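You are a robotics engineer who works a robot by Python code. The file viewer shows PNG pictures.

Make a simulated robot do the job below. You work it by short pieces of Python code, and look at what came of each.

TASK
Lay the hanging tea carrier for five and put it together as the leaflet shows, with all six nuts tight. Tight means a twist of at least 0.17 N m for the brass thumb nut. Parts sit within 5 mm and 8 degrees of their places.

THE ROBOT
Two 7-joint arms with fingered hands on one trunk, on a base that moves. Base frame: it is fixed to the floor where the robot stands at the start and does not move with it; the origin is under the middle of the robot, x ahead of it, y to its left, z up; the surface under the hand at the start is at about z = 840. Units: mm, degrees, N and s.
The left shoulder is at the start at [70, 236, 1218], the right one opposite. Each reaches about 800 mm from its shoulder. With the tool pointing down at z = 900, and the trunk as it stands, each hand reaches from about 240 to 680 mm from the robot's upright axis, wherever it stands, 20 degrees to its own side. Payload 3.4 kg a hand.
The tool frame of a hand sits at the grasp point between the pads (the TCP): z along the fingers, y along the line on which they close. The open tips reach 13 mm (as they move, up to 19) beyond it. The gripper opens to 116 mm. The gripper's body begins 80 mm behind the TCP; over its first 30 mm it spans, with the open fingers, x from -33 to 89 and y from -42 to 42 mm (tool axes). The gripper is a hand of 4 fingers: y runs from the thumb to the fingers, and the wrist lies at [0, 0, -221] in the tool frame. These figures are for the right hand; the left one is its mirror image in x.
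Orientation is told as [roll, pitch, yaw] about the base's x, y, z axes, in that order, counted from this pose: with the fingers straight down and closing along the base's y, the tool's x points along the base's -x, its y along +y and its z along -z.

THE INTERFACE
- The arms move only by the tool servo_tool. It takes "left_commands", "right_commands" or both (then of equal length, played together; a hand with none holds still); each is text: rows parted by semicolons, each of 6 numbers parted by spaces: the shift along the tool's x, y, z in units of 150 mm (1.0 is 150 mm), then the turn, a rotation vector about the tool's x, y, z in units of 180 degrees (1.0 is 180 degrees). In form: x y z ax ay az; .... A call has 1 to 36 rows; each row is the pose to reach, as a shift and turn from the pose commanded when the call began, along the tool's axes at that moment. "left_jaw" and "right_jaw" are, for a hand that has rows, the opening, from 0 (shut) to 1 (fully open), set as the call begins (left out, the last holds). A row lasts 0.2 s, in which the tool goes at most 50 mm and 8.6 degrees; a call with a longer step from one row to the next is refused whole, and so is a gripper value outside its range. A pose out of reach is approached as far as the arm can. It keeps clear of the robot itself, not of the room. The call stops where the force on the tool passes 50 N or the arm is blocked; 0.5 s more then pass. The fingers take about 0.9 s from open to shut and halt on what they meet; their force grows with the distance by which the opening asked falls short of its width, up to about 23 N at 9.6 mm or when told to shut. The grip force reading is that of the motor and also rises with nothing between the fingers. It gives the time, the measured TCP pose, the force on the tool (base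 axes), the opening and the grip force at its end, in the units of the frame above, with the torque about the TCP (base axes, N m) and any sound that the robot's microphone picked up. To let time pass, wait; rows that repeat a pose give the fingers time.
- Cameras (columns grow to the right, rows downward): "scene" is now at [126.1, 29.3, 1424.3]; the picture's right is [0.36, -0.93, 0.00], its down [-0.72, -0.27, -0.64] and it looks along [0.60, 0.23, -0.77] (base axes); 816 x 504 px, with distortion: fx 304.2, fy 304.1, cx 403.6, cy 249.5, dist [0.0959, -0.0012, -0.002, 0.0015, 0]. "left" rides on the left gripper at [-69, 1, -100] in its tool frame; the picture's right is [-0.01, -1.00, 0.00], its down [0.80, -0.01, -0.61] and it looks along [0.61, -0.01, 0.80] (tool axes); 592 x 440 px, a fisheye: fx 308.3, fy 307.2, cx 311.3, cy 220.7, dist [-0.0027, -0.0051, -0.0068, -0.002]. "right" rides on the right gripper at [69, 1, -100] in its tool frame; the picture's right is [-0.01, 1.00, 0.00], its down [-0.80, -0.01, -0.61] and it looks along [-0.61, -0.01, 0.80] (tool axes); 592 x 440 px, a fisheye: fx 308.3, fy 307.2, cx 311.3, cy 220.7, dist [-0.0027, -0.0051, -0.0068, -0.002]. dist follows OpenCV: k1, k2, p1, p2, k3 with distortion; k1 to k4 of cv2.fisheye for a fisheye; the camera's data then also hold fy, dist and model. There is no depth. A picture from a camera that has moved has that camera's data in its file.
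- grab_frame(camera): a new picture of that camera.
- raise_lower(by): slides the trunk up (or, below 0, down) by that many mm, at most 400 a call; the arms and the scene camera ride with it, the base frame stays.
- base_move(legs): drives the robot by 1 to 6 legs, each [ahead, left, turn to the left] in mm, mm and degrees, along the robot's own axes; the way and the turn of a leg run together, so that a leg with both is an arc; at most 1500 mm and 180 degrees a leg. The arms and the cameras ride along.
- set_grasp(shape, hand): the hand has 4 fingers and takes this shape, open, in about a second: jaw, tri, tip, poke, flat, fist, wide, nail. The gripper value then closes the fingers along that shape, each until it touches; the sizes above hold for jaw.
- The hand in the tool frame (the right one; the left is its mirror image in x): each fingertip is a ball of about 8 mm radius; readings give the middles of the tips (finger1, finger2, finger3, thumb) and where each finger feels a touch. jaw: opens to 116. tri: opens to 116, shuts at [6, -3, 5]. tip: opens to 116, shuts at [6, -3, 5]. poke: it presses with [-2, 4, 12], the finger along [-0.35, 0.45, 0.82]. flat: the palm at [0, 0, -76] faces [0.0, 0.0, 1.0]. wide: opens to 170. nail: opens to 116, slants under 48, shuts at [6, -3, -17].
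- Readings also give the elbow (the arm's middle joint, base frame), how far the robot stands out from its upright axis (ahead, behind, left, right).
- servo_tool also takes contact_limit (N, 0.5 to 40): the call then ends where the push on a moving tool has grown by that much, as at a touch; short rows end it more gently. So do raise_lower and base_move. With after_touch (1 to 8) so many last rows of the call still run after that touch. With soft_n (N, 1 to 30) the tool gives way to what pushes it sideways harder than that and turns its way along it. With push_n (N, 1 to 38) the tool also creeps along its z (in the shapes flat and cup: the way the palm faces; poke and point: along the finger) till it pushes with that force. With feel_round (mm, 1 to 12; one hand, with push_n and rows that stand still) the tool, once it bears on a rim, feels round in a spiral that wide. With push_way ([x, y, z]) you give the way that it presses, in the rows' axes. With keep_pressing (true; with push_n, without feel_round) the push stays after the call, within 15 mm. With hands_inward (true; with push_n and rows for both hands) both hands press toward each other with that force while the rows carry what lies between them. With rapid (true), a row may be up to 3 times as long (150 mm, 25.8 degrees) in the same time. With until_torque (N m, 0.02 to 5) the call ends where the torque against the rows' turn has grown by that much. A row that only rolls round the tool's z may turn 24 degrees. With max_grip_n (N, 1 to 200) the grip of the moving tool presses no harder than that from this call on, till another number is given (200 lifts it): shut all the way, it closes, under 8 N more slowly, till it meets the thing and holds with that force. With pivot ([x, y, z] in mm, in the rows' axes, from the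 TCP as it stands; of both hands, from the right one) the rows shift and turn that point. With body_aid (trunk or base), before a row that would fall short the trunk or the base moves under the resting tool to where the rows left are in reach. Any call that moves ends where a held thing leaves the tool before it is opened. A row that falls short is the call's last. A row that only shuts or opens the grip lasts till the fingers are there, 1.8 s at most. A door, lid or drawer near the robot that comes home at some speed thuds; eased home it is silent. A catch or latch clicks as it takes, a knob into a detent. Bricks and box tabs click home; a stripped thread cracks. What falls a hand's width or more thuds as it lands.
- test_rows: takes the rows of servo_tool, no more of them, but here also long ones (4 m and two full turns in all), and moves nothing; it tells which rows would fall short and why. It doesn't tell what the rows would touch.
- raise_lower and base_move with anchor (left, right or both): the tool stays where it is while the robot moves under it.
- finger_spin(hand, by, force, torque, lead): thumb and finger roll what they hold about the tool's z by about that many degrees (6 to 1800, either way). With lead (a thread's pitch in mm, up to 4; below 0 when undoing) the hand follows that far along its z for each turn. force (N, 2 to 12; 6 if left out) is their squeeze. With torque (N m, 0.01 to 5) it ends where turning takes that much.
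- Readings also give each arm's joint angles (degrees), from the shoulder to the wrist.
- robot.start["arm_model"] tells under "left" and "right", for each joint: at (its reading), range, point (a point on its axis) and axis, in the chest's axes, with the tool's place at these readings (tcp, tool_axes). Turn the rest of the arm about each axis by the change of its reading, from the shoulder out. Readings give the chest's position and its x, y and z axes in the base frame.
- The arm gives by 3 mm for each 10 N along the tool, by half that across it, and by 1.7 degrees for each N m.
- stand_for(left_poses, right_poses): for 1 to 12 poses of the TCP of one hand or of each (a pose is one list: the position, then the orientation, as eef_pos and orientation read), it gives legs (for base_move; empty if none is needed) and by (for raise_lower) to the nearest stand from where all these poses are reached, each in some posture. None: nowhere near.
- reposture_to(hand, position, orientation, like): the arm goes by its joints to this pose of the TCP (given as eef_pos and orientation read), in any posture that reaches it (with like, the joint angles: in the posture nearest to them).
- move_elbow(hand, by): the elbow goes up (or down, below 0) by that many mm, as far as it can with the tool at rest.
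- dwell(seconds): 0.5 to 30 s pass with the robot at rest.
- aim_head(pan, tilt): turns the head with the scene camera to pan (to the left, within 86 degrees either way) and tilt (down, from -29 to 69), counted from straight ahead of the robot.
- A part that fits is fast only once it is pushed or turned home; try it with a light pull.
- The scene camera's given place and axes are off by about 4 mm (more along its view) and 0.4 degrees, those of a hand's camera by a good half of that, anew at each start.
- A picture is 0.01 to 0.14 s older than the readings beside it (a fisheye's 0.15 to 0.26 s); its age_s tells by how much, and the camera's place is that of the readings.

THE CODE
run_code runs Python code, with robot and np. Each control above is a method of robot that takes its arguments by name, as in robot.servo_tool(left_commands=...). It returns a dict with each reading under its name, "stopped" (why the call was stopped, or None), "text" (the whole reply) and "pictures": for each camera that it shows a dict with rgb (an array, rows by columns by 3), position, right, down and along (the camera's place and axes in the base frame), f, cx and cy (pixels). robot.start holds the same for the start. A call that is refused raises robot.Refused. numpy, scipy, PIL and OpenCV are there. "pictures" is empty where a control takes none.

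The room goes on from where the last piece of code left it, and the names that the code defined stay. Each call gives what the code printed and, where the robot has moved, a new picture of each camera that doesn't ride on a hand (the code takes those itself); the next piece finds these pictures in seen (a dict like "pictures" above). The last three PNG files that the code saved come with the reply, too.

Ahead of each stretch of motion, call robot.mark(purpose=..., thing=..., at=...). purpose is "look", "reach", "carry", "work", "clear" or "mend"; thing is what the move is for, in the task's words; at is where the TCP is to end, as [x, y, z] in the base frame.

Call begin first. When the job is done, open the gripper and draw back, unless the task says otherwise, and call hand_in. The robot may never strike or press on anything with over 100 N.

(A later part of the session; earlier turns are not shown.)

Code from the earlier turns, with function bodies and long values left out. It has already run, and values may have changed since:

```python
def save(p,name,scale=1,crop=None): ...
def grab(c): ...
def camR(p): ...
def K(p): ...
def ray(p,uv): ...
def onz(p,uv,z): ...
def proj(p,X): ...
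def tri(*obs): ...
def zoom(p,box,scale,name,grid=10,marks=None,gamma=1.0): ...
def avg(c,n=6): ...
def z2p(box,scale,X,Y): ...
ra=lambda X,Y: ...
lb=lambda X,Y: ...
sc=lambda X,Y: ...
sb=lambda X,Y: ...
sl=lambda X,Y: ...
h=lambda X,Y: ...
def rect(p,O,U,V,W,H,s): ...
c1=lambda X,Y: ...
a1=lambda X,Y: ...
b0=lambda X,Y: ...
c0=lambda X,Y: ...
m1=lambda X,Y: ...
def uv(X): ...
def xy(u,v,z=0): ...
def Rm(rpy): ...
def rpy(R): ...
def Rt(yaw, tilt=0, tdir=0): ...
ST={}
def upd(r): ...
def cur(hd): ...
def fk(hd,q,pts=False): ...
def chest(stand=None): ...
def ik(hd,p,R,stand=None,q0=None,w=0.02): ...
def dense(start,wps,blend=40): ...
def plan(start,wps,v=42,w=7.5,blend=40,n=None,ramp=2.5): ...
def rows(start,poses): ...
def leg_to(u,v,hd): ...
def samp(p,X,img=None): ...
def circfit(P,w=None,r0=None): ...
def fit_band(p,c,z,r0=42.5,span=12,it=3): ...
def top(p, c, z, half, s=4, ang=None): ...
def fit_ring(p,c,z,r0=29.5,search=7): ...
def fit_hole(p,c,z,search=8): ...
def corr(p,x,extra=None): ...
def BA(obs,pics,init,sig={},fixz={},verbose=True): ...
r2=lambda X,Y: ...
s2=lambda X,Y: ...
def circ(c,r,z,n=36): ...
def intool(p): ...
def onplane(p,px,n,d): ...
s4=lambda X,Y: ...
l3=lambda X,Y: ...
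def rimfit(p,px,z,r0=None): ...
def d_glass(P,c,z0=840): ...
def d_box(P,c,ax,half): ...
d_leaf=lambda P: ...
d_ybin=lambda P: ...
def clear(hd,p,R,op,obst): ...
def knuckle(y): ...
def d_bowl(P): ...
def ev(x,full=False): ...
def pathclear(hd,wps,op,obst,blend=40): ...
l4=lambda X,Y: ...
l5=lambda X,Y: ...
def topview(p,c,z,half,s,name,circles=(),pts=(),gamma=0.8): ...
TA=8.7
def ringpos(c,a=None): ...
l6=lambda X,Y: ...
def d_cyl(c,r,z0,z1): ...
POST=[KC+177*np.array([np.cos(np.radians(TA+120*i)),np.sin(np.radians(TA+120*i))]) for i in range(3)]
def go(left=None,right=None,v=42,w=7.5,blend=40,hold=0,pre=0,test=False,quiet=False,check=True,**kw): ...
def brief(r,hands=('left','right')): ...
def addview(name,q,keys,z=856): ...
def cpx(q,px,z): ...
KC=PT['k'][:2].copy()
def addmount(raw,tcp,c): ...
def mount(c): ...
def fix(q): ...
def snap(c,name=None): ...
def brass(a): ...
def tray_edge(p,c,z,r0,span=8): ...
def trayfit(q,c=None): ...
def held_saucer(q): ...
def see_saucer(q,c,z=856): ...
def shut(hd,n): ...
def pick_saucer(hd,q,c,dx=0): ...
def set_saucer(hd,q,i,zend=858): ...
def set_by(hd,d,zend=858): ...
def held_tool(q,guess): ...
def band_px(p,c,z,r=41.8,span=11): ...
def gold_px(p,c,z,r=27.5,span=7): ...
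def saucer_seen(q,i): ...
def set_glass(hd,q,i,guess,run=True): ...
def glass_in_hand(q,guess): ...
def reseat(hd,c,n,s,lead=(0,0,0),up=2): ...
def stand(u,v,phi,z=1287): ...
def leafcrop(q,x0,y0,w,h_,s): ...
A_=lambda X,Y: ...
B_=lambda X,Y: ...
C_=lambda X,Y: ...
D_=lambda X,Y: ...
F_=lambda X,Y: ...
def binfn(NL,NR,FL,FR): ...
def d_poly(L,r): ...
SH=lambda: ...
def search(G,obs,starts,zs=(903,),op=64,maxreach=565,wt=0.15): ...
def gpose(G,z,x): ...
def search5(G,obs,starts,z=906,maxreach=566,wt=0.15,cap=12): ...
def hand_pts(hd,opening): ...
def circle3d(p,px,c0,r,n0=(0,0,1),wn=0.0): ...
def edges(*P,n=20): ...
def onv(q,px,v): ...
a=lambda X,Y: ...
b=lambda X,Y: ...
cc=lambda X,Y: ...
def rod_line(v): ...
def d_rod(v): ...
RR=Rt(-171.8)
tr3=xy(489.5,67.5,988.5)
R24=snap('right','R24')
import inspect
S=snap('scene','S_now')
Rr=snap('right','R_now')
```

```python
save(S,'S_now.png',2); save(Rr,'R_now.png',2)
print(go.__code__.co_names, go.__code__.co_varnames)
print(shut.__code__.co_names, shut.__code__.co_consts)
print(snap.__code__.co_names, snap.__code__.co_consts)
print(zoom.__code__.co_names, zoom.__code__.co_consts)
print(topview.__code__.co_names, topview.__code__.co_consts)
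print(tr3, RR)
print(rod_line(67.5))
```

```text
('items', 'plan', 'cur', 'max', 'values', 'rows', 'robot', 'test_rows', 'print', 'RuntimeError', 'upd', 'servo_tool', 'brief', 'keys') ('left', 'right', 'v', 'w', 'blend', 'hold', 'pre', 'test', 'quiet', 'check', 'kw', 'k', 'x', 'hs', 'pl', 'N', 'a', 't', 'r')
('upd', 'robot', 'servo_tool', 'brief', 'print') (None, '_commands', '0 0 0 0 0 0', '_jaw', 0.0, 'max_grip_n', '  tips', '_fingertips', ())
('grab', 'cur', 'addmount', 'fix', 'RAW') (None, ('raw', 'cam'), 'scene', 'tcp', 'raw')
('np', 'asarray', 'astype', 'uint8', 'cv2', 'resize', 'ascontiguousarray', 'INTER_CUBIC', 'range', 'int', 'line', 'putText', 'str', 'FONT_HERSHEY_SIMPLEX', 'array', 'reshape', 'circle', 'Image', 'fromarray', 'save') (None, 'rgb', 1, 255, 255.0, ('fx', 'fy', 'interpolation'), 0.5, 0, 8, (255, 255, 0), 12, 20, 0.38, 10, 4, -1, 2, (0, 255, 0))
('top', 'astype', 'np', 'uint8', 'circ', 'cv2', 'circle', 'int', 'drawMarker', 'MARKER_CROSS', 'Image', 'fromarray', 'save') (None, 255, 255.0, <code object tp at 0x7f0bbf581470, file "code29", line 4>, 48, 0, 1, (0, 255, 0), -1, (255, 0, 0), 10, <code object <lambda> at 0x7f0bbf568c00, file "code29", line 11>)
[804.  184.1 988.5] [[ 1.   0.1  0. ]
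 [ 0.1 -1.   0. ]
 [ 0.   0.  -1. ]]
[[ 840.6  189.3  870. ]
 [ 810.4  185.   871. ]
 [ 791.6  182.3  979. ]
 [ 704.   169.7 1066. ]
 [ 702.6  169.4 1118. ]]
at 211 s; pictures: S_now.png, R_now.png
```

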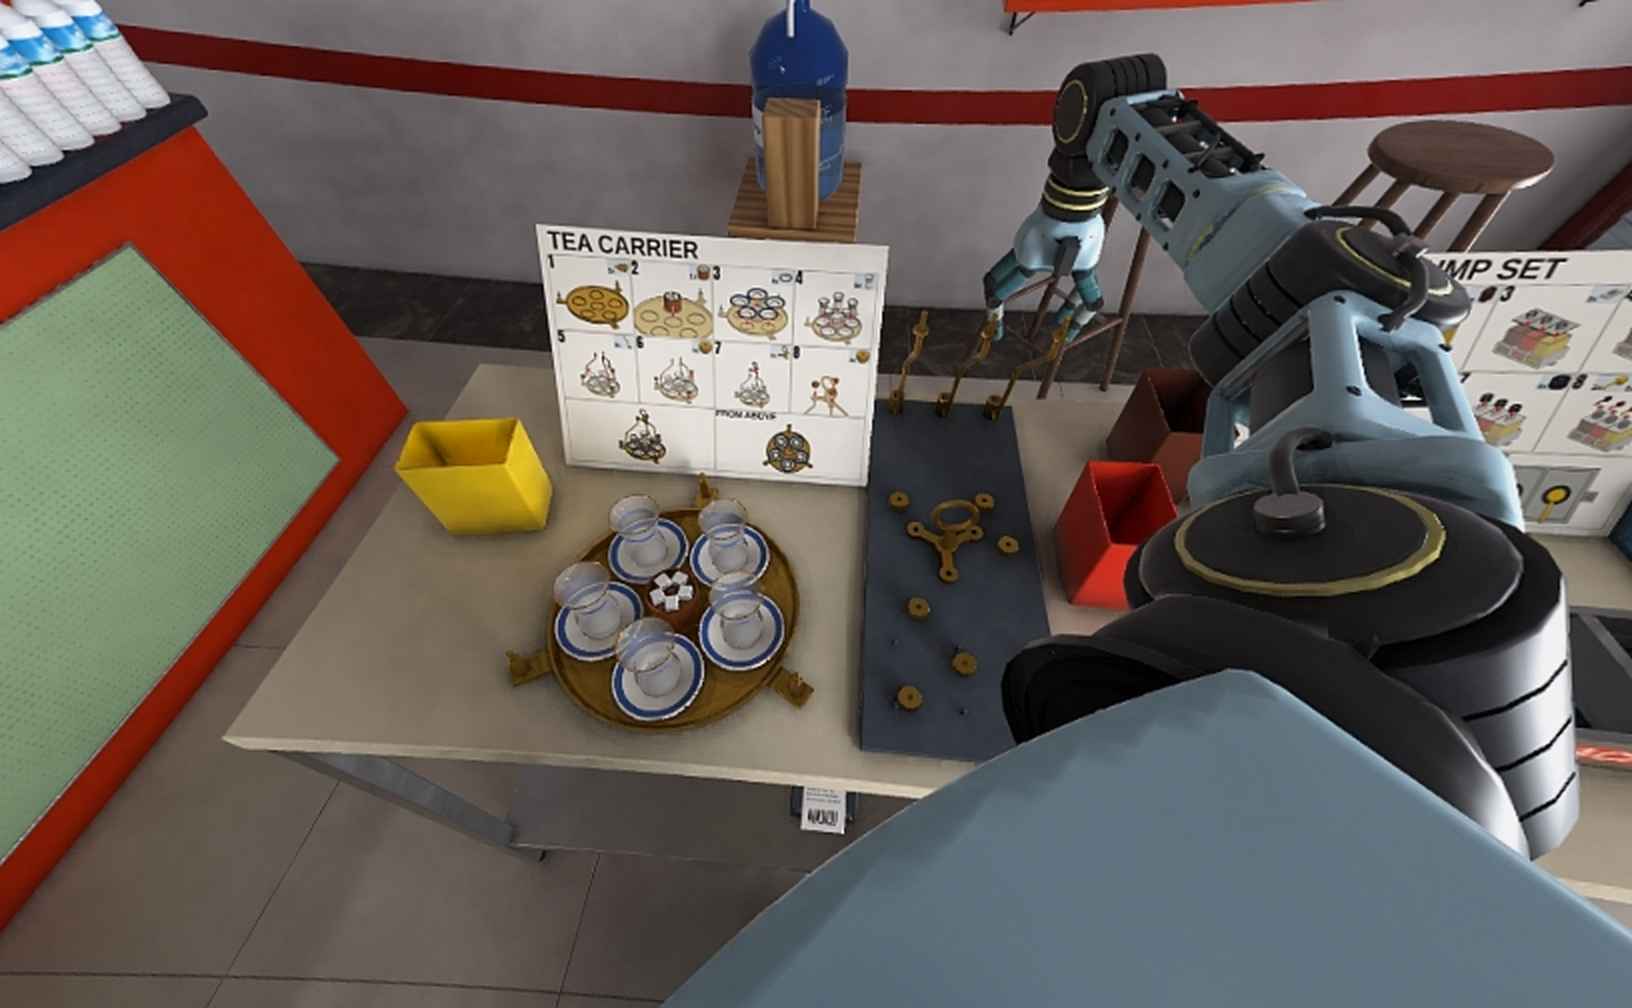

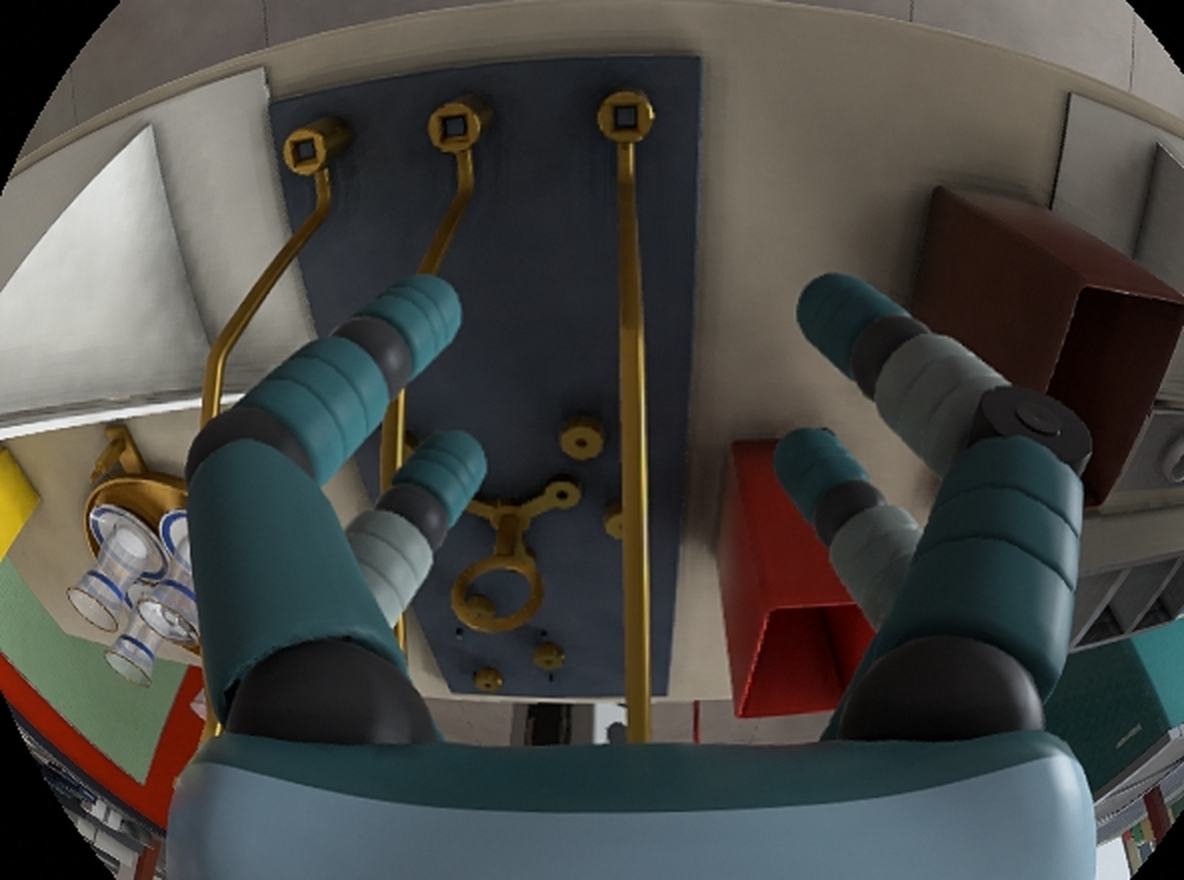

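```python
p0,R0=cur('right')
tg=np.array([804.0,185.6,988.5])
robot.mark(purpose='reach',thing='first rod',at=[float(x) for x in tg])
r=go(right=[(tg,RR)],v=25,right_jaw=34/116,max_grip_n=200)
print(r['text'])
R25=snap('right'); save(R25,'R25.png',2)
```

```text
right pos [804.9, 186.3, 989.6] rpy [-0.1, 0.0, -171.7] F [-0.9, 0.6, -0.7] T [0.02, -0.04, 0.02] w 33.8 gf 0.0 q [47, 71, -41, 48, 75, -87, 107]
  t 212.6 chest z 1289.2 []
time: 212.6
left_eef_pos: [-61.9, 702.6, 1069.2]
left_orientation: [-0.1, 0.2, 53.3]
left_ft_force: [0.2, -0.1, 0.5]
left_wrist_torque: [0.02, 0.02, 0.03]
left_grip_width: 69.8
left_finger_force: 0.0
left_shape: jaw
left_fingertips: [[-18.6, 43.0, 5.3], [18.9, 42.5, 4.7], [18.6, -43.3, 4.5], [-19.4, -43.6, 4.7]]
left_joint angles: [47.5, 100.6, -49.6, 135.5, -85.9, 83.8, -52.8]
left_elbow: [-343.4, 593.7, 1323.5]
right_eef_pos: [804.9, 186.3, 989.6]
right_orientation: [-0.1, 0.0, -171.7]
right_ft_force: [-0.9, 0.6, -0.7]
right_wrist_torque: [0.02, -0.04, 0.02]
right_grip_width: 33.8
right_finger_force: 0.0
right_shape: tip
right_fingertips: [[19.8, 24.0, 4.8], [-19.2, 24.6, 4.9], [-18.9, -24.0, 4.6], [19.1, -25.3, 4.6]]
right_joint angles: [47.3, 70.9, -40.7, 48.5, 75.1, -87.4, 107.4]
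right_elbow: [517.5, 78.4, 1230.4]
right joints allow a turn about the tool's z of: [60.0, -280.0]
trunk travel left (down, up): [-794.0, 146.0]
robot x, y, heading: [27.1, 240.0, 53.4]
stands out: [495.0, 263.0, 577.0, 731.0]
chest position: [28.6, 240.1, 1289.2]
chest axes: [[0.5958, 0.8031, -0.0016], [-0.8031, 0.5958, 0.0006], [0.0014, 0.001, 1.0]]
head pan, tilt: [-40.0, 52.0]
at 213 s; pictures: scene, R25.png
```

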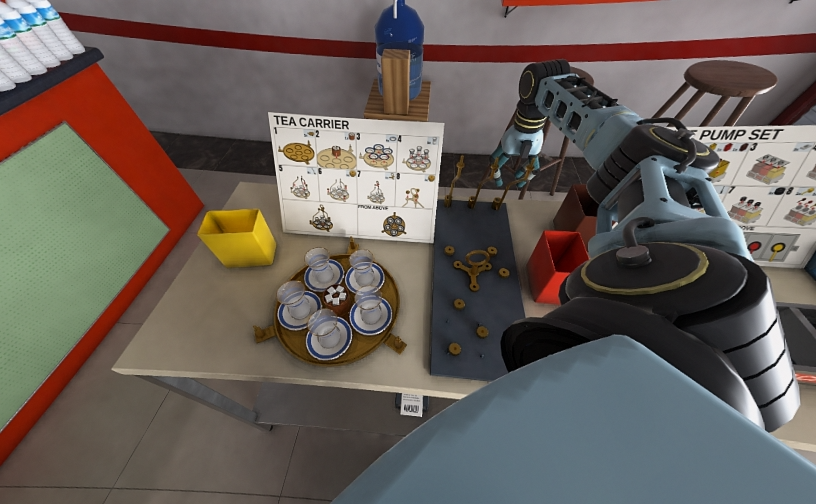

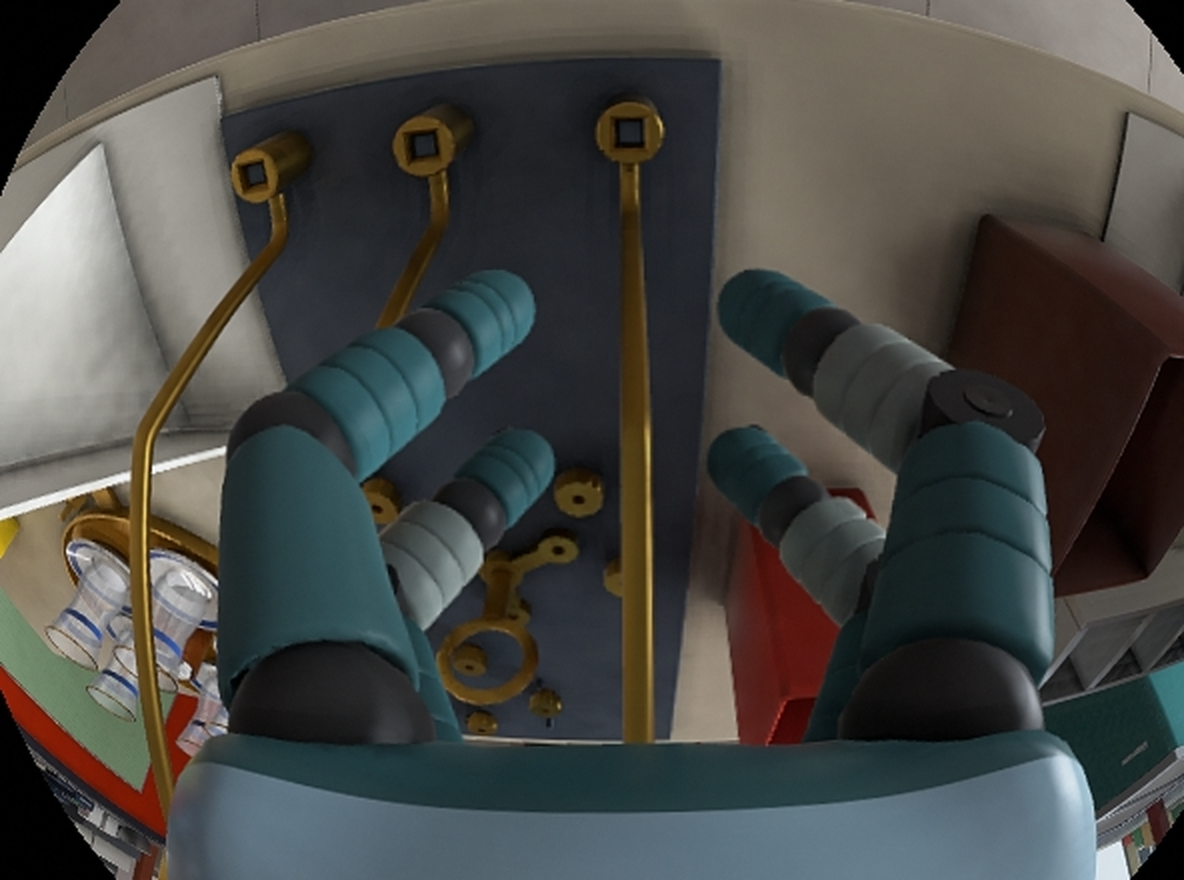

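```python
p,R=cur('right')
tips=[p+R@np.array(t) for t in ST['right_fingertips']]
print([np.round(uv(t),1) for t in tips])
L=rod_line(67.5)
print([np.round(uv(x),1) for x in L])
mk=[proj(R25,x) for x in L[:4]]+[proj(R25,t) for t in tips]
zoom(R25,(230,130,400,300),6,'z1.png',grid=10,marks=mk,gamma=0.7)
S2=snap('scene')
mk=[proj(S2,x) for x in L]+[proj(S2,t) for t in tips]
zoom(S2,(470,130,560,220),10,'z2.png',grid=10,marks=mk,gamma=0.7)
```

```text
[array([510.5,  45.6, 984.8]), array([471.5,  45. , 984.7]), array([471.8,  93.6, 985. ]), array([509.8,  94.9, 985. ])]
[array([526.5,  67.5, 870. ]), array([496. ,  67.5, 871. ]), array([477. ,  67.5, 979. ]), array([ 388.5,   67.5, 1066. ]), array([ 387. ,   67.5, 1118. ])]
at 213 s; pictures: z1.png, z2.png
```

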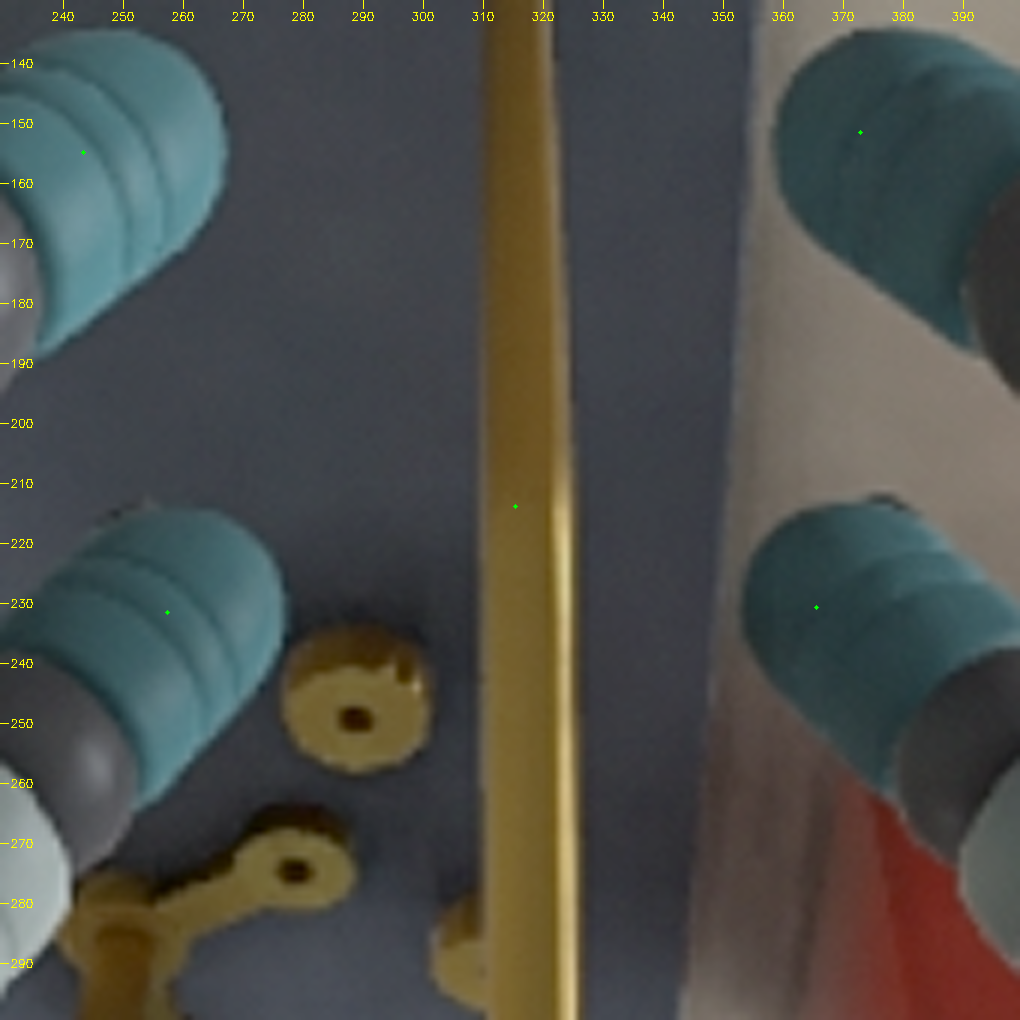

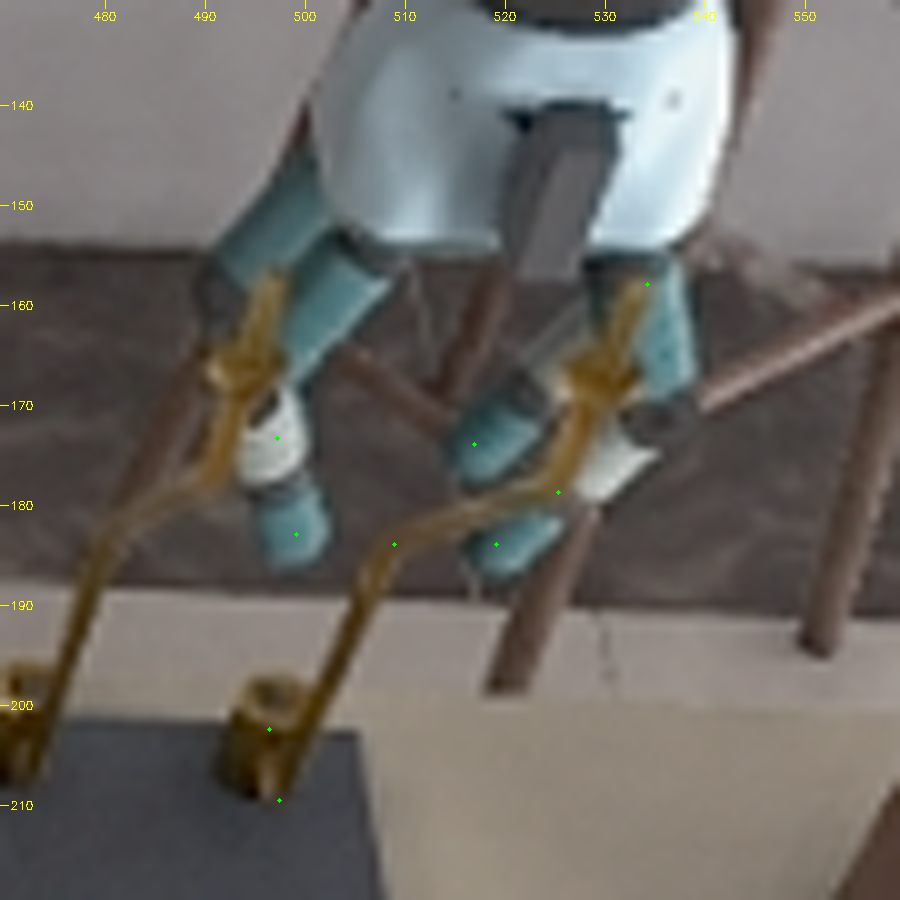

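```python
r=shut('right',200)
print(r['text'] if r is not None else '')
R26=snap('right'); save(R26,'R26.png',2)
```

```text
right pos [805.1, 186.2, 989.4] rpy [-0.1, 0.0, -171.8] F [1.6, -0.9, 0.0] T [0.0, -0.03, -0.02] w 0.0 gf 22.9 q [47, 71, -41, 48, 75, -87, 107]
  t 214.5 chest z 1289.2 ['right_touch: [-, [-18.1, 4.0, 4.9], [-20.0, -3.1, 5.1], -]']
  tips [[18.5, 7.1, 4.4], [-18.8, 8.2, 4.1], [-18.7, -8.1, 3.3], [19.0, -4.3, 3.7]]
time: 214.5
left_eef_pos: [-61.6, 702.6, 1069.2]
left_orientation: [-0.1, 0.2, 53.3]
left_ft_force: [-0.1, -0.8, -1.6]
left_mean force: [0.19, 0.11, 0.26]
left_wrist_torque: [0.04, 0.01, -0.02]
left_grip_width: 69.8
left_finger_force: 0.1
left_shape: jaw
left_fingertips: [[-18.6, 43.0, 5.3], [18.9, 42.5, 4.7], [18.6, -43.3, 4.5], [-19.4, -43.6, 4.7]]
left_joint angles: [47.5, 100.6, -49.6, 135.5, -85.9, 83.8, -52.8]
left_elbow: [-343.4, 593.7, 1323.5]
right_eef_pos: [805.1, 186.2, 989.4]
right_orientation: [-0.1, 0.0, -171.8]
right_ft_force: [1.6, -0.9, 0.0]
right_mean force: [0.13, 0.02, 0.17]
right_wrist_torque: [0.0, -0.03, -0.02]
right_grip_width: 0.0
right_finger_force: 22.9
right_shape: tip
right_fingertips: [[18.5, 7.1, 4.4], [-18.8, 8.2, 4.1], [-18.7, -8.1, 3.3], [19.0, -4.3, 3.7]]
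right_touch: [-, [-18.1, 4.0, 4.9], [-20.0, -3.1, 5.1], -]
right_joint angles: [47.3, 70.9, -40.7, 48.4, 75.1, -87.4, 107.4]
right_elbow: [517.5, 78.4, 1230.4]
right joints allow a turn about the tool's z of: [60.0, -280.0]
trunk travel left (down, up): [-794.0, 146.0]
robot x, y, heading: [27.1, 240.0, 53.4]
stands out: [495.0, 263.0, 577.0, 731.0]
chest position: [28.9, 240.1, 1289.2]
chest axes: [[0.5958, 0.8031, -0.0018], [-0.8031, 0.5958, 0.0008], [0.0017, 0.001, 1.0]]
head pan, tilt: [-40.0, 52.0]
at 214 s; pictures: scene, R26.png
```

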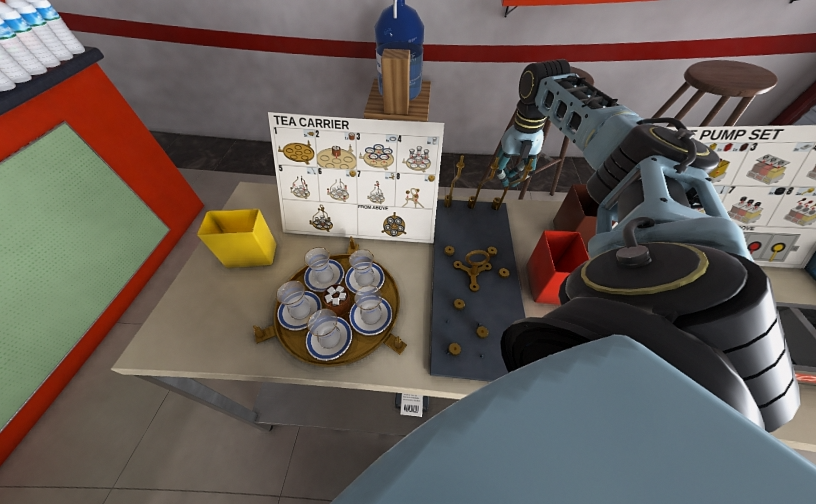

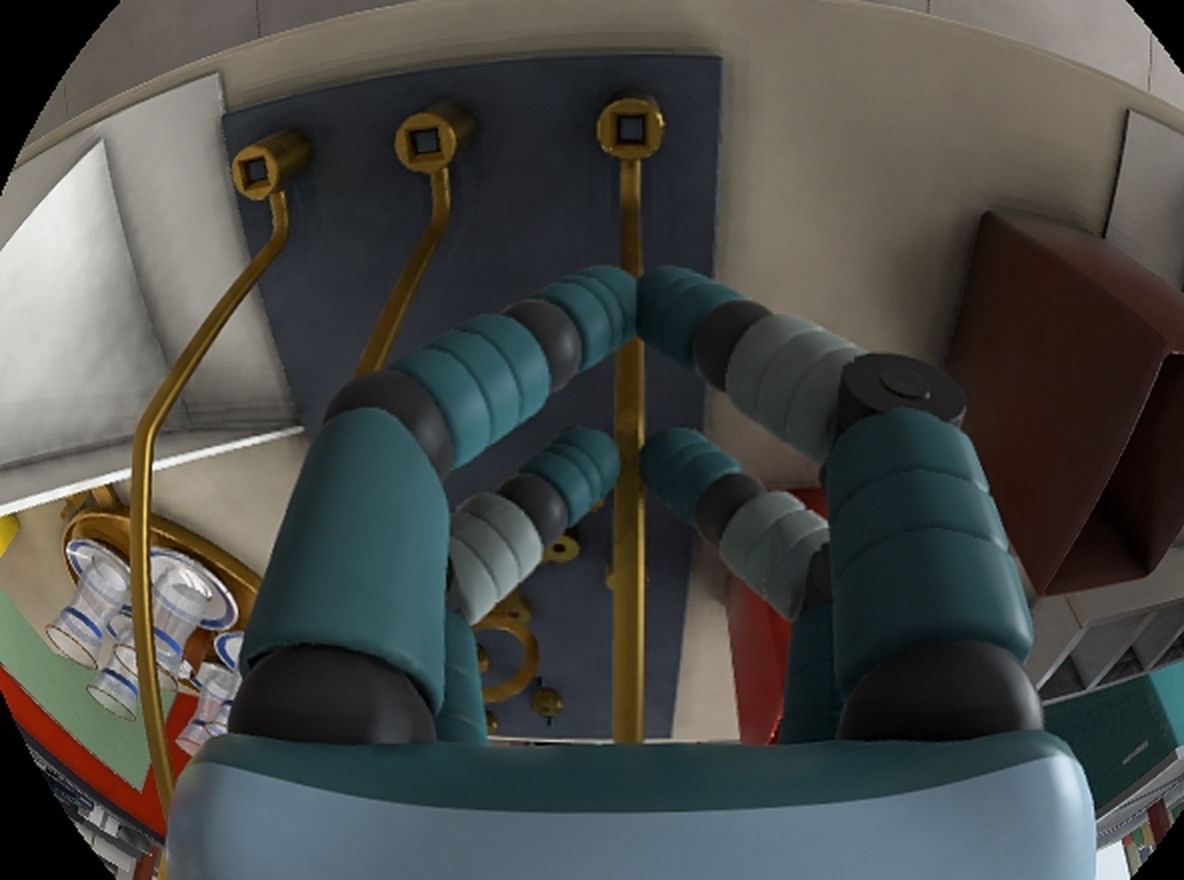

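```python
p0,R0=cur('right')
robot.mark(purpose='carry',thing='first rod',at=[804.0,185.6,1115.0])
tg2=tg+np.array([0,0,22.])
r=robot.servo_tool(right_commands='0 0 -0.02 0 0 0; 0 0 -0.06 0 0 0; 0 0 -0.11 0 0 0; 0 0 -0.1467 0 0 0; 0 0 -0.1467 0 0 0; 0 0 -0.1467 0 0 0')
upd(r); brief(r,('right',))
print(r['right_fingertips'], r.get('right_mean force'))
R27=snap('right'); save(R27,'R27.png',2)
```

```text
right pos [803.0, 185.2, 1012.1] rpy [-0.1, 0.0, -171.8] F [0.0, -0.4, -0.6] T [0.02, -0.04, 0.02] w 0.0 gf 24.0 q [49, 72, -40, 50, 74, -90, 108]
  t 216.1 chest z 1289.2 []
[[18.5, 7.1, 4.4], [-20.0, 2.9, 1.6], [-19.0, -1.9, 2.4], [19.0, -3.1, 3.4]] [-0.03, -0.4, 0.12]
at 216 s; pictures: scene, R27.png
```

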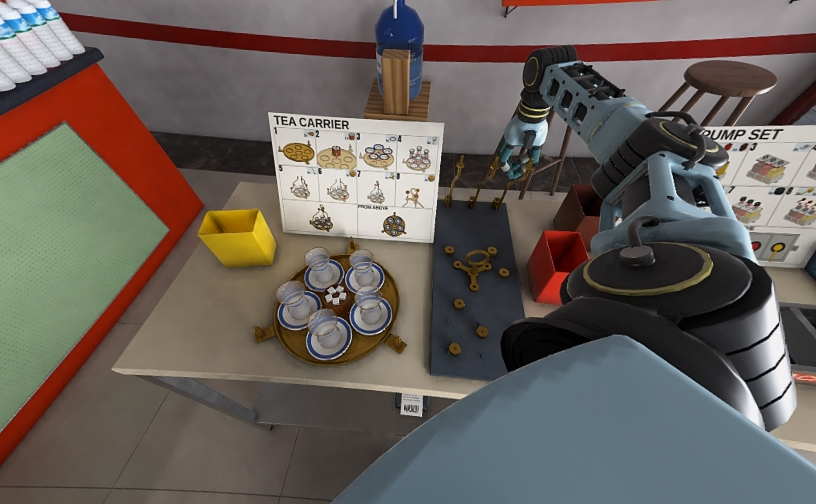

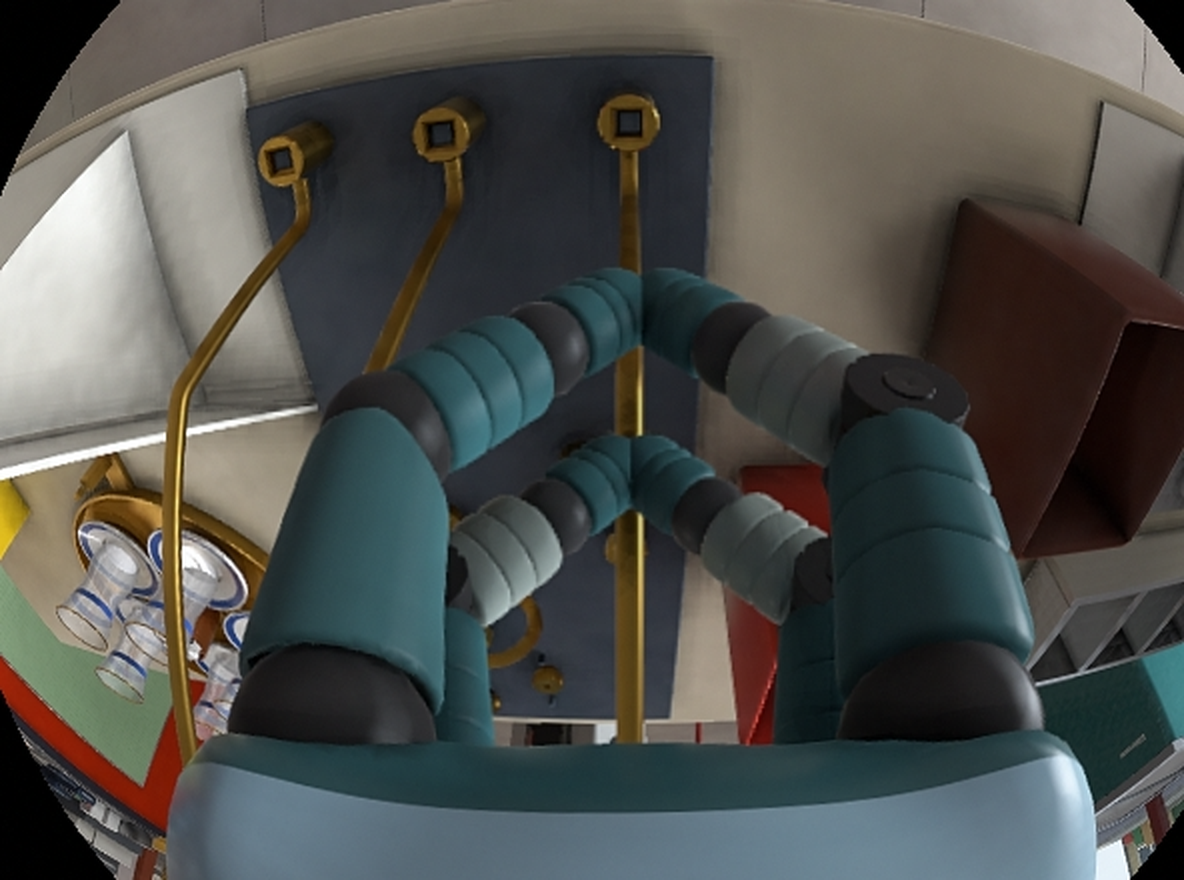

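```python
print([l for l in r['text'].split('\n') if 'sound' in l or 'stop' in l or 'left the' in l], r['stopped'])
def rel(hd,pts,**kw):
    """pts: list of (dx,dy,dz[,rx,ry,rz deg]) in tool axes from the commanded pose"""
    s='; '.join(' '.join('%.5f'%v for v in (list(np.array(p[:3])/150.)+list(np.array(p[3:6] if len(p)>3 else (0,0,0))/180.))) for p in pts)
    r=robot.servo_tool(**{hd+'_commands':s},**kw); upd(r); brief(r,(hd,)); return r
robot.mark(purpose='mend',thing='first rod',at=[802.5,185.0,986.5])
r=rel('right',[(0,0,0),(-0.5,0.2,3),(-1.5,0.6,10),(-2.3,1,19),(-2.5,1,24.5),(-2.5,1,24.5)],right_jaw=24/116)
R28=snap('right')
r=shut('right',200)
print(r.get('right_touch'), r.get('right_mean force'))
R29=snap('right'); save(R29,'R29.png',2)
zoom(R29,(270,190,360,280),10,'z1.png',grid=10,gamma=0.7)
zoom(R26,(270,190,360,280),10,'z2.png',grid=10,gamma=0.7)
```

```text
[] None
right pos [801.2, 185.3, 986.9] rpy [-0.1, 0.0, -171.8] F [0.3, -0.3, -0.1] T [0.01, 0.02, -0.01] w 23.7 gf 0.1 q [46, 71, -40, 50, 76, -87, 108]
  t 218.4 chest z 1289.2 []
right pos [801.2, 185.3, 986.5] rpy [-0.1, 0.0, -171.8] F [-1.5, 0.3, -1.8] T [0.03, 0.0, -0.01] w 0.0 gf 22.7 q [45, 72, -40, 50, 76, -87, 108]
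  t 220.0 chest z 1289.2 []
  tips [[19.2, 5.9, 2.8], [-18.8, 3.9, 2.8], [-19.0, -2.8, 2.3], [18.9, -3.5, 4.0]]
None [-0.3, 0.21, -0.32]
at 220 s; pictures: scene, R29.png, z1.png, z2.png
```

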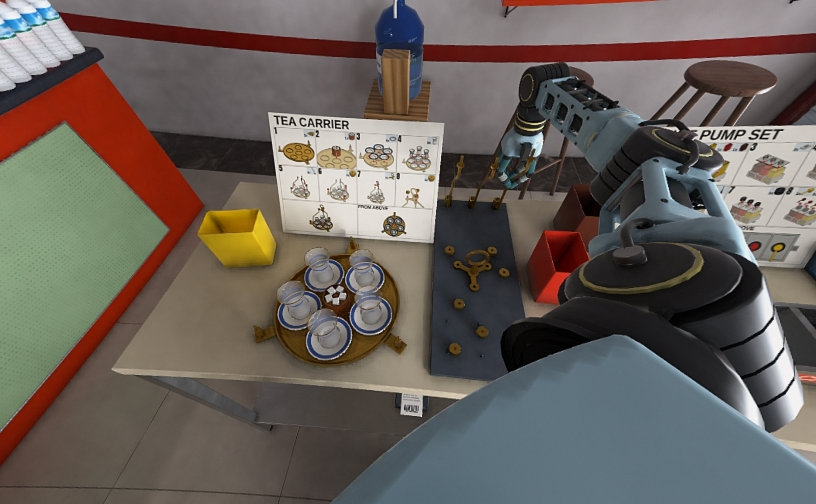

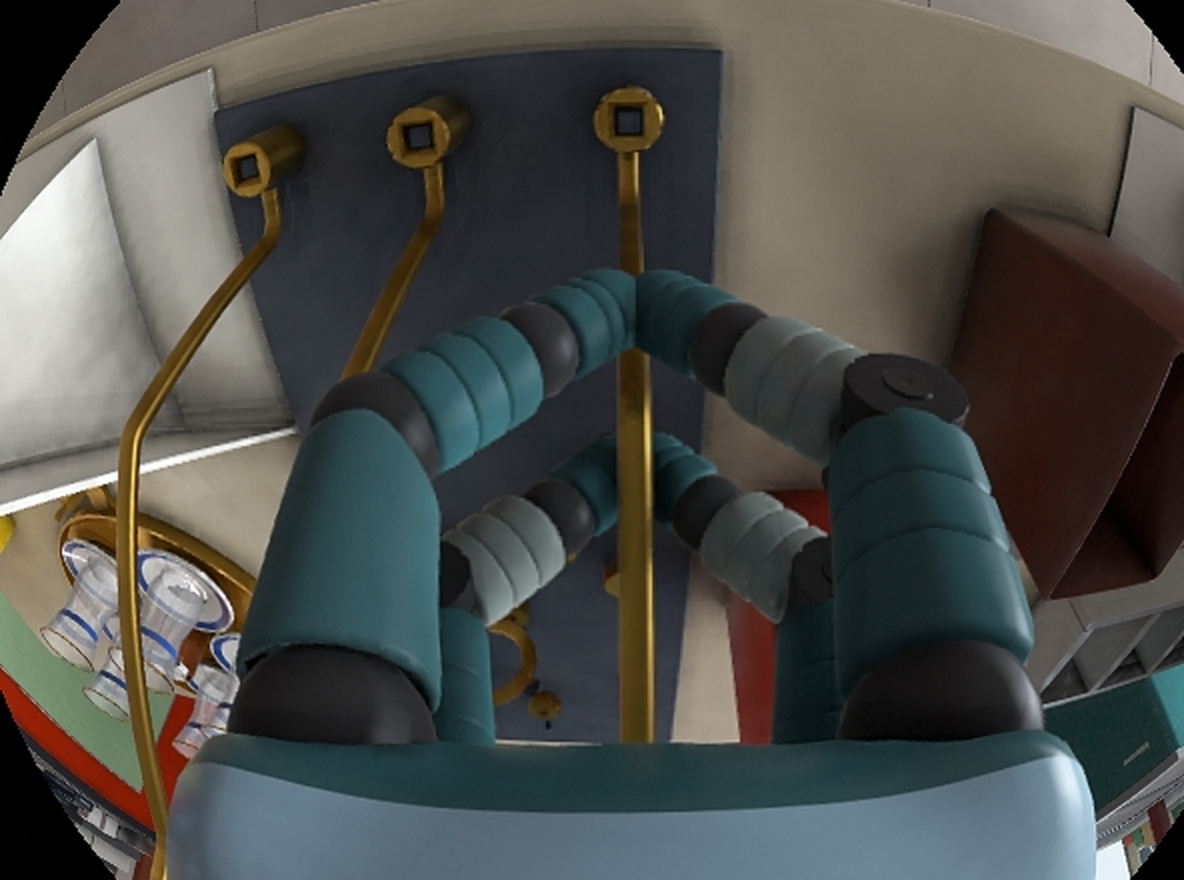

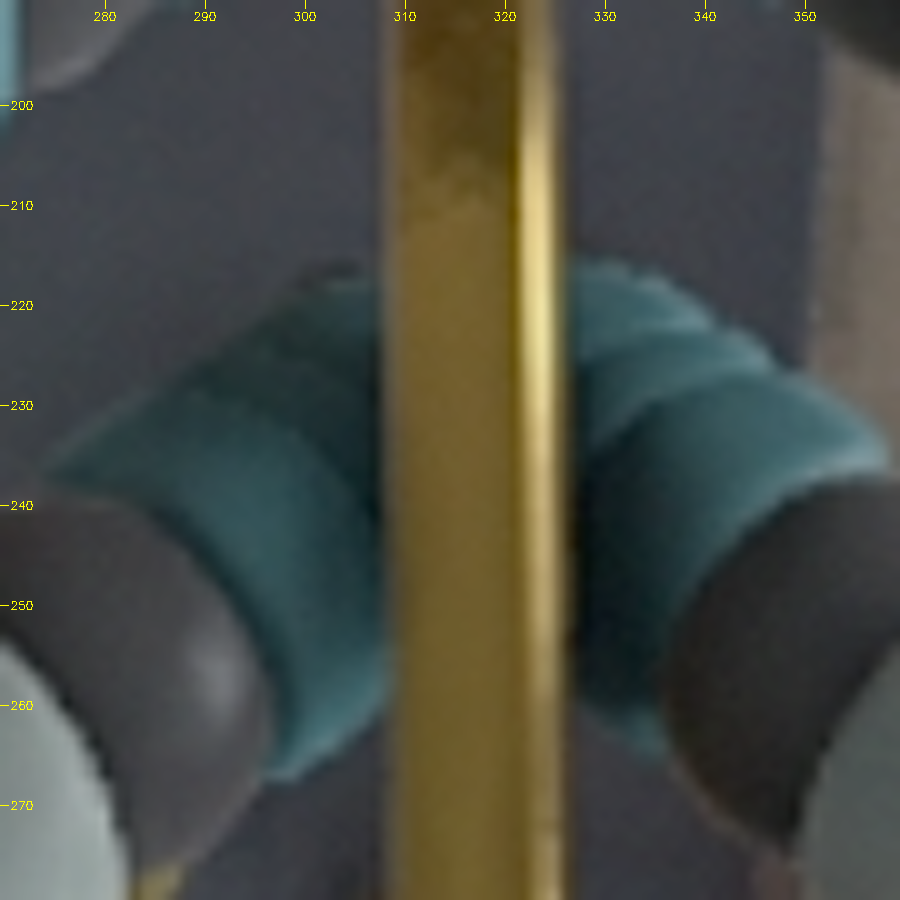

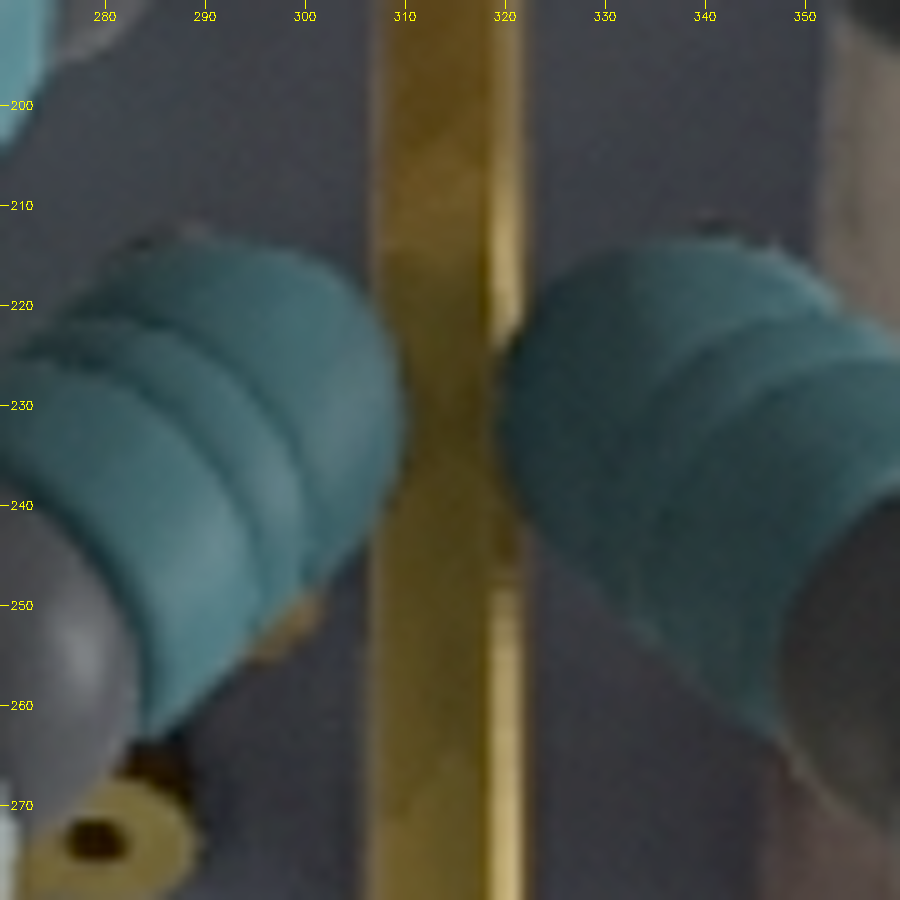

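```python
S3=snap('scene')
zoom(S3,(470,130,560,220),10,'z1.png',grid=10,gamma=0.7)
zoom(R29,(285,35,345,95),15,'z2.png',grid=10,gamma=0.7)
zoom(R28,(285,35,345,95),15,'z3.png',grid=10,gamma=0.7)
print(r['text'])
```

```text
time: 220.0
left_eef_pos: [-61.9, 702.6, 1069.3]
left_orientation: [-0.1, 0.2, 53.3]
left_ft_force: [0.1, -0.8, 0.3]
left_mean force: [0.15, -0.11, 0.08]
left_wrist_torque: [0.0, -0.02, -0.01]
left_grip_width: 69.8
left_finger_force: 0.0
left_shape: jaw
left_fingertips: [[-18.6, 43.0, 5.3], [18.9, 42.5, 4.7], [18.6, -43.3, 4.5], [-19.4, -43.6, 4.7]]
left_joint angles: [47.5, 100.6, -49.6, 135.5, -85.9, 83.8, -52.8]
left_elbow: [-343.4, 593.7, 1323.5]
right_eef_pos: [801.2, 185.3, 986.5]
right_orientation: [-0.1, 0.0, -171.8]
right_ft_force: [-1.5, 0.3, -1.8]
right_mean force: [-0.3, 0.21, -0.32]
right_wrist_torque: [0.03, 0.0, -0.01]
right_grip_width: 0.0
right_finger_force: 22.7
right_shape: tip
right_fingertips: [[19.2, 5.9, 2.8], [-18.8, 3.9, 2.8], [-19.0, -2.8, 2.3], [18.9, -3.5, 4.0]]
right_joint angles: [45.4, 71.5, -40.0, 49.7, 75.8, -86.7, 108.0]
right_elbow: [515.6, 75.4, 1233.9]
right joints allow a turn about the tool's z of: [60.0, -280.0]
trunk travel left (down, up): [-794.0, 146.0]
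robot x, y, heading: [27.1, 240.0, 53.4]
stands out: [492.0, 263.0, 577.0, 729.0]
chest position: [28.6, 240.1, 1289.2]
chest axes: [[0.5958, 0.8031, -0.0016], [-0.8031, 0.5958, 0.0006], [0.0014, 0.0009, 1.0]]
head pan, tilt: [-40.0, 52.0]
at 220 s; pictures: z1.png, z2.png, z3.png
```

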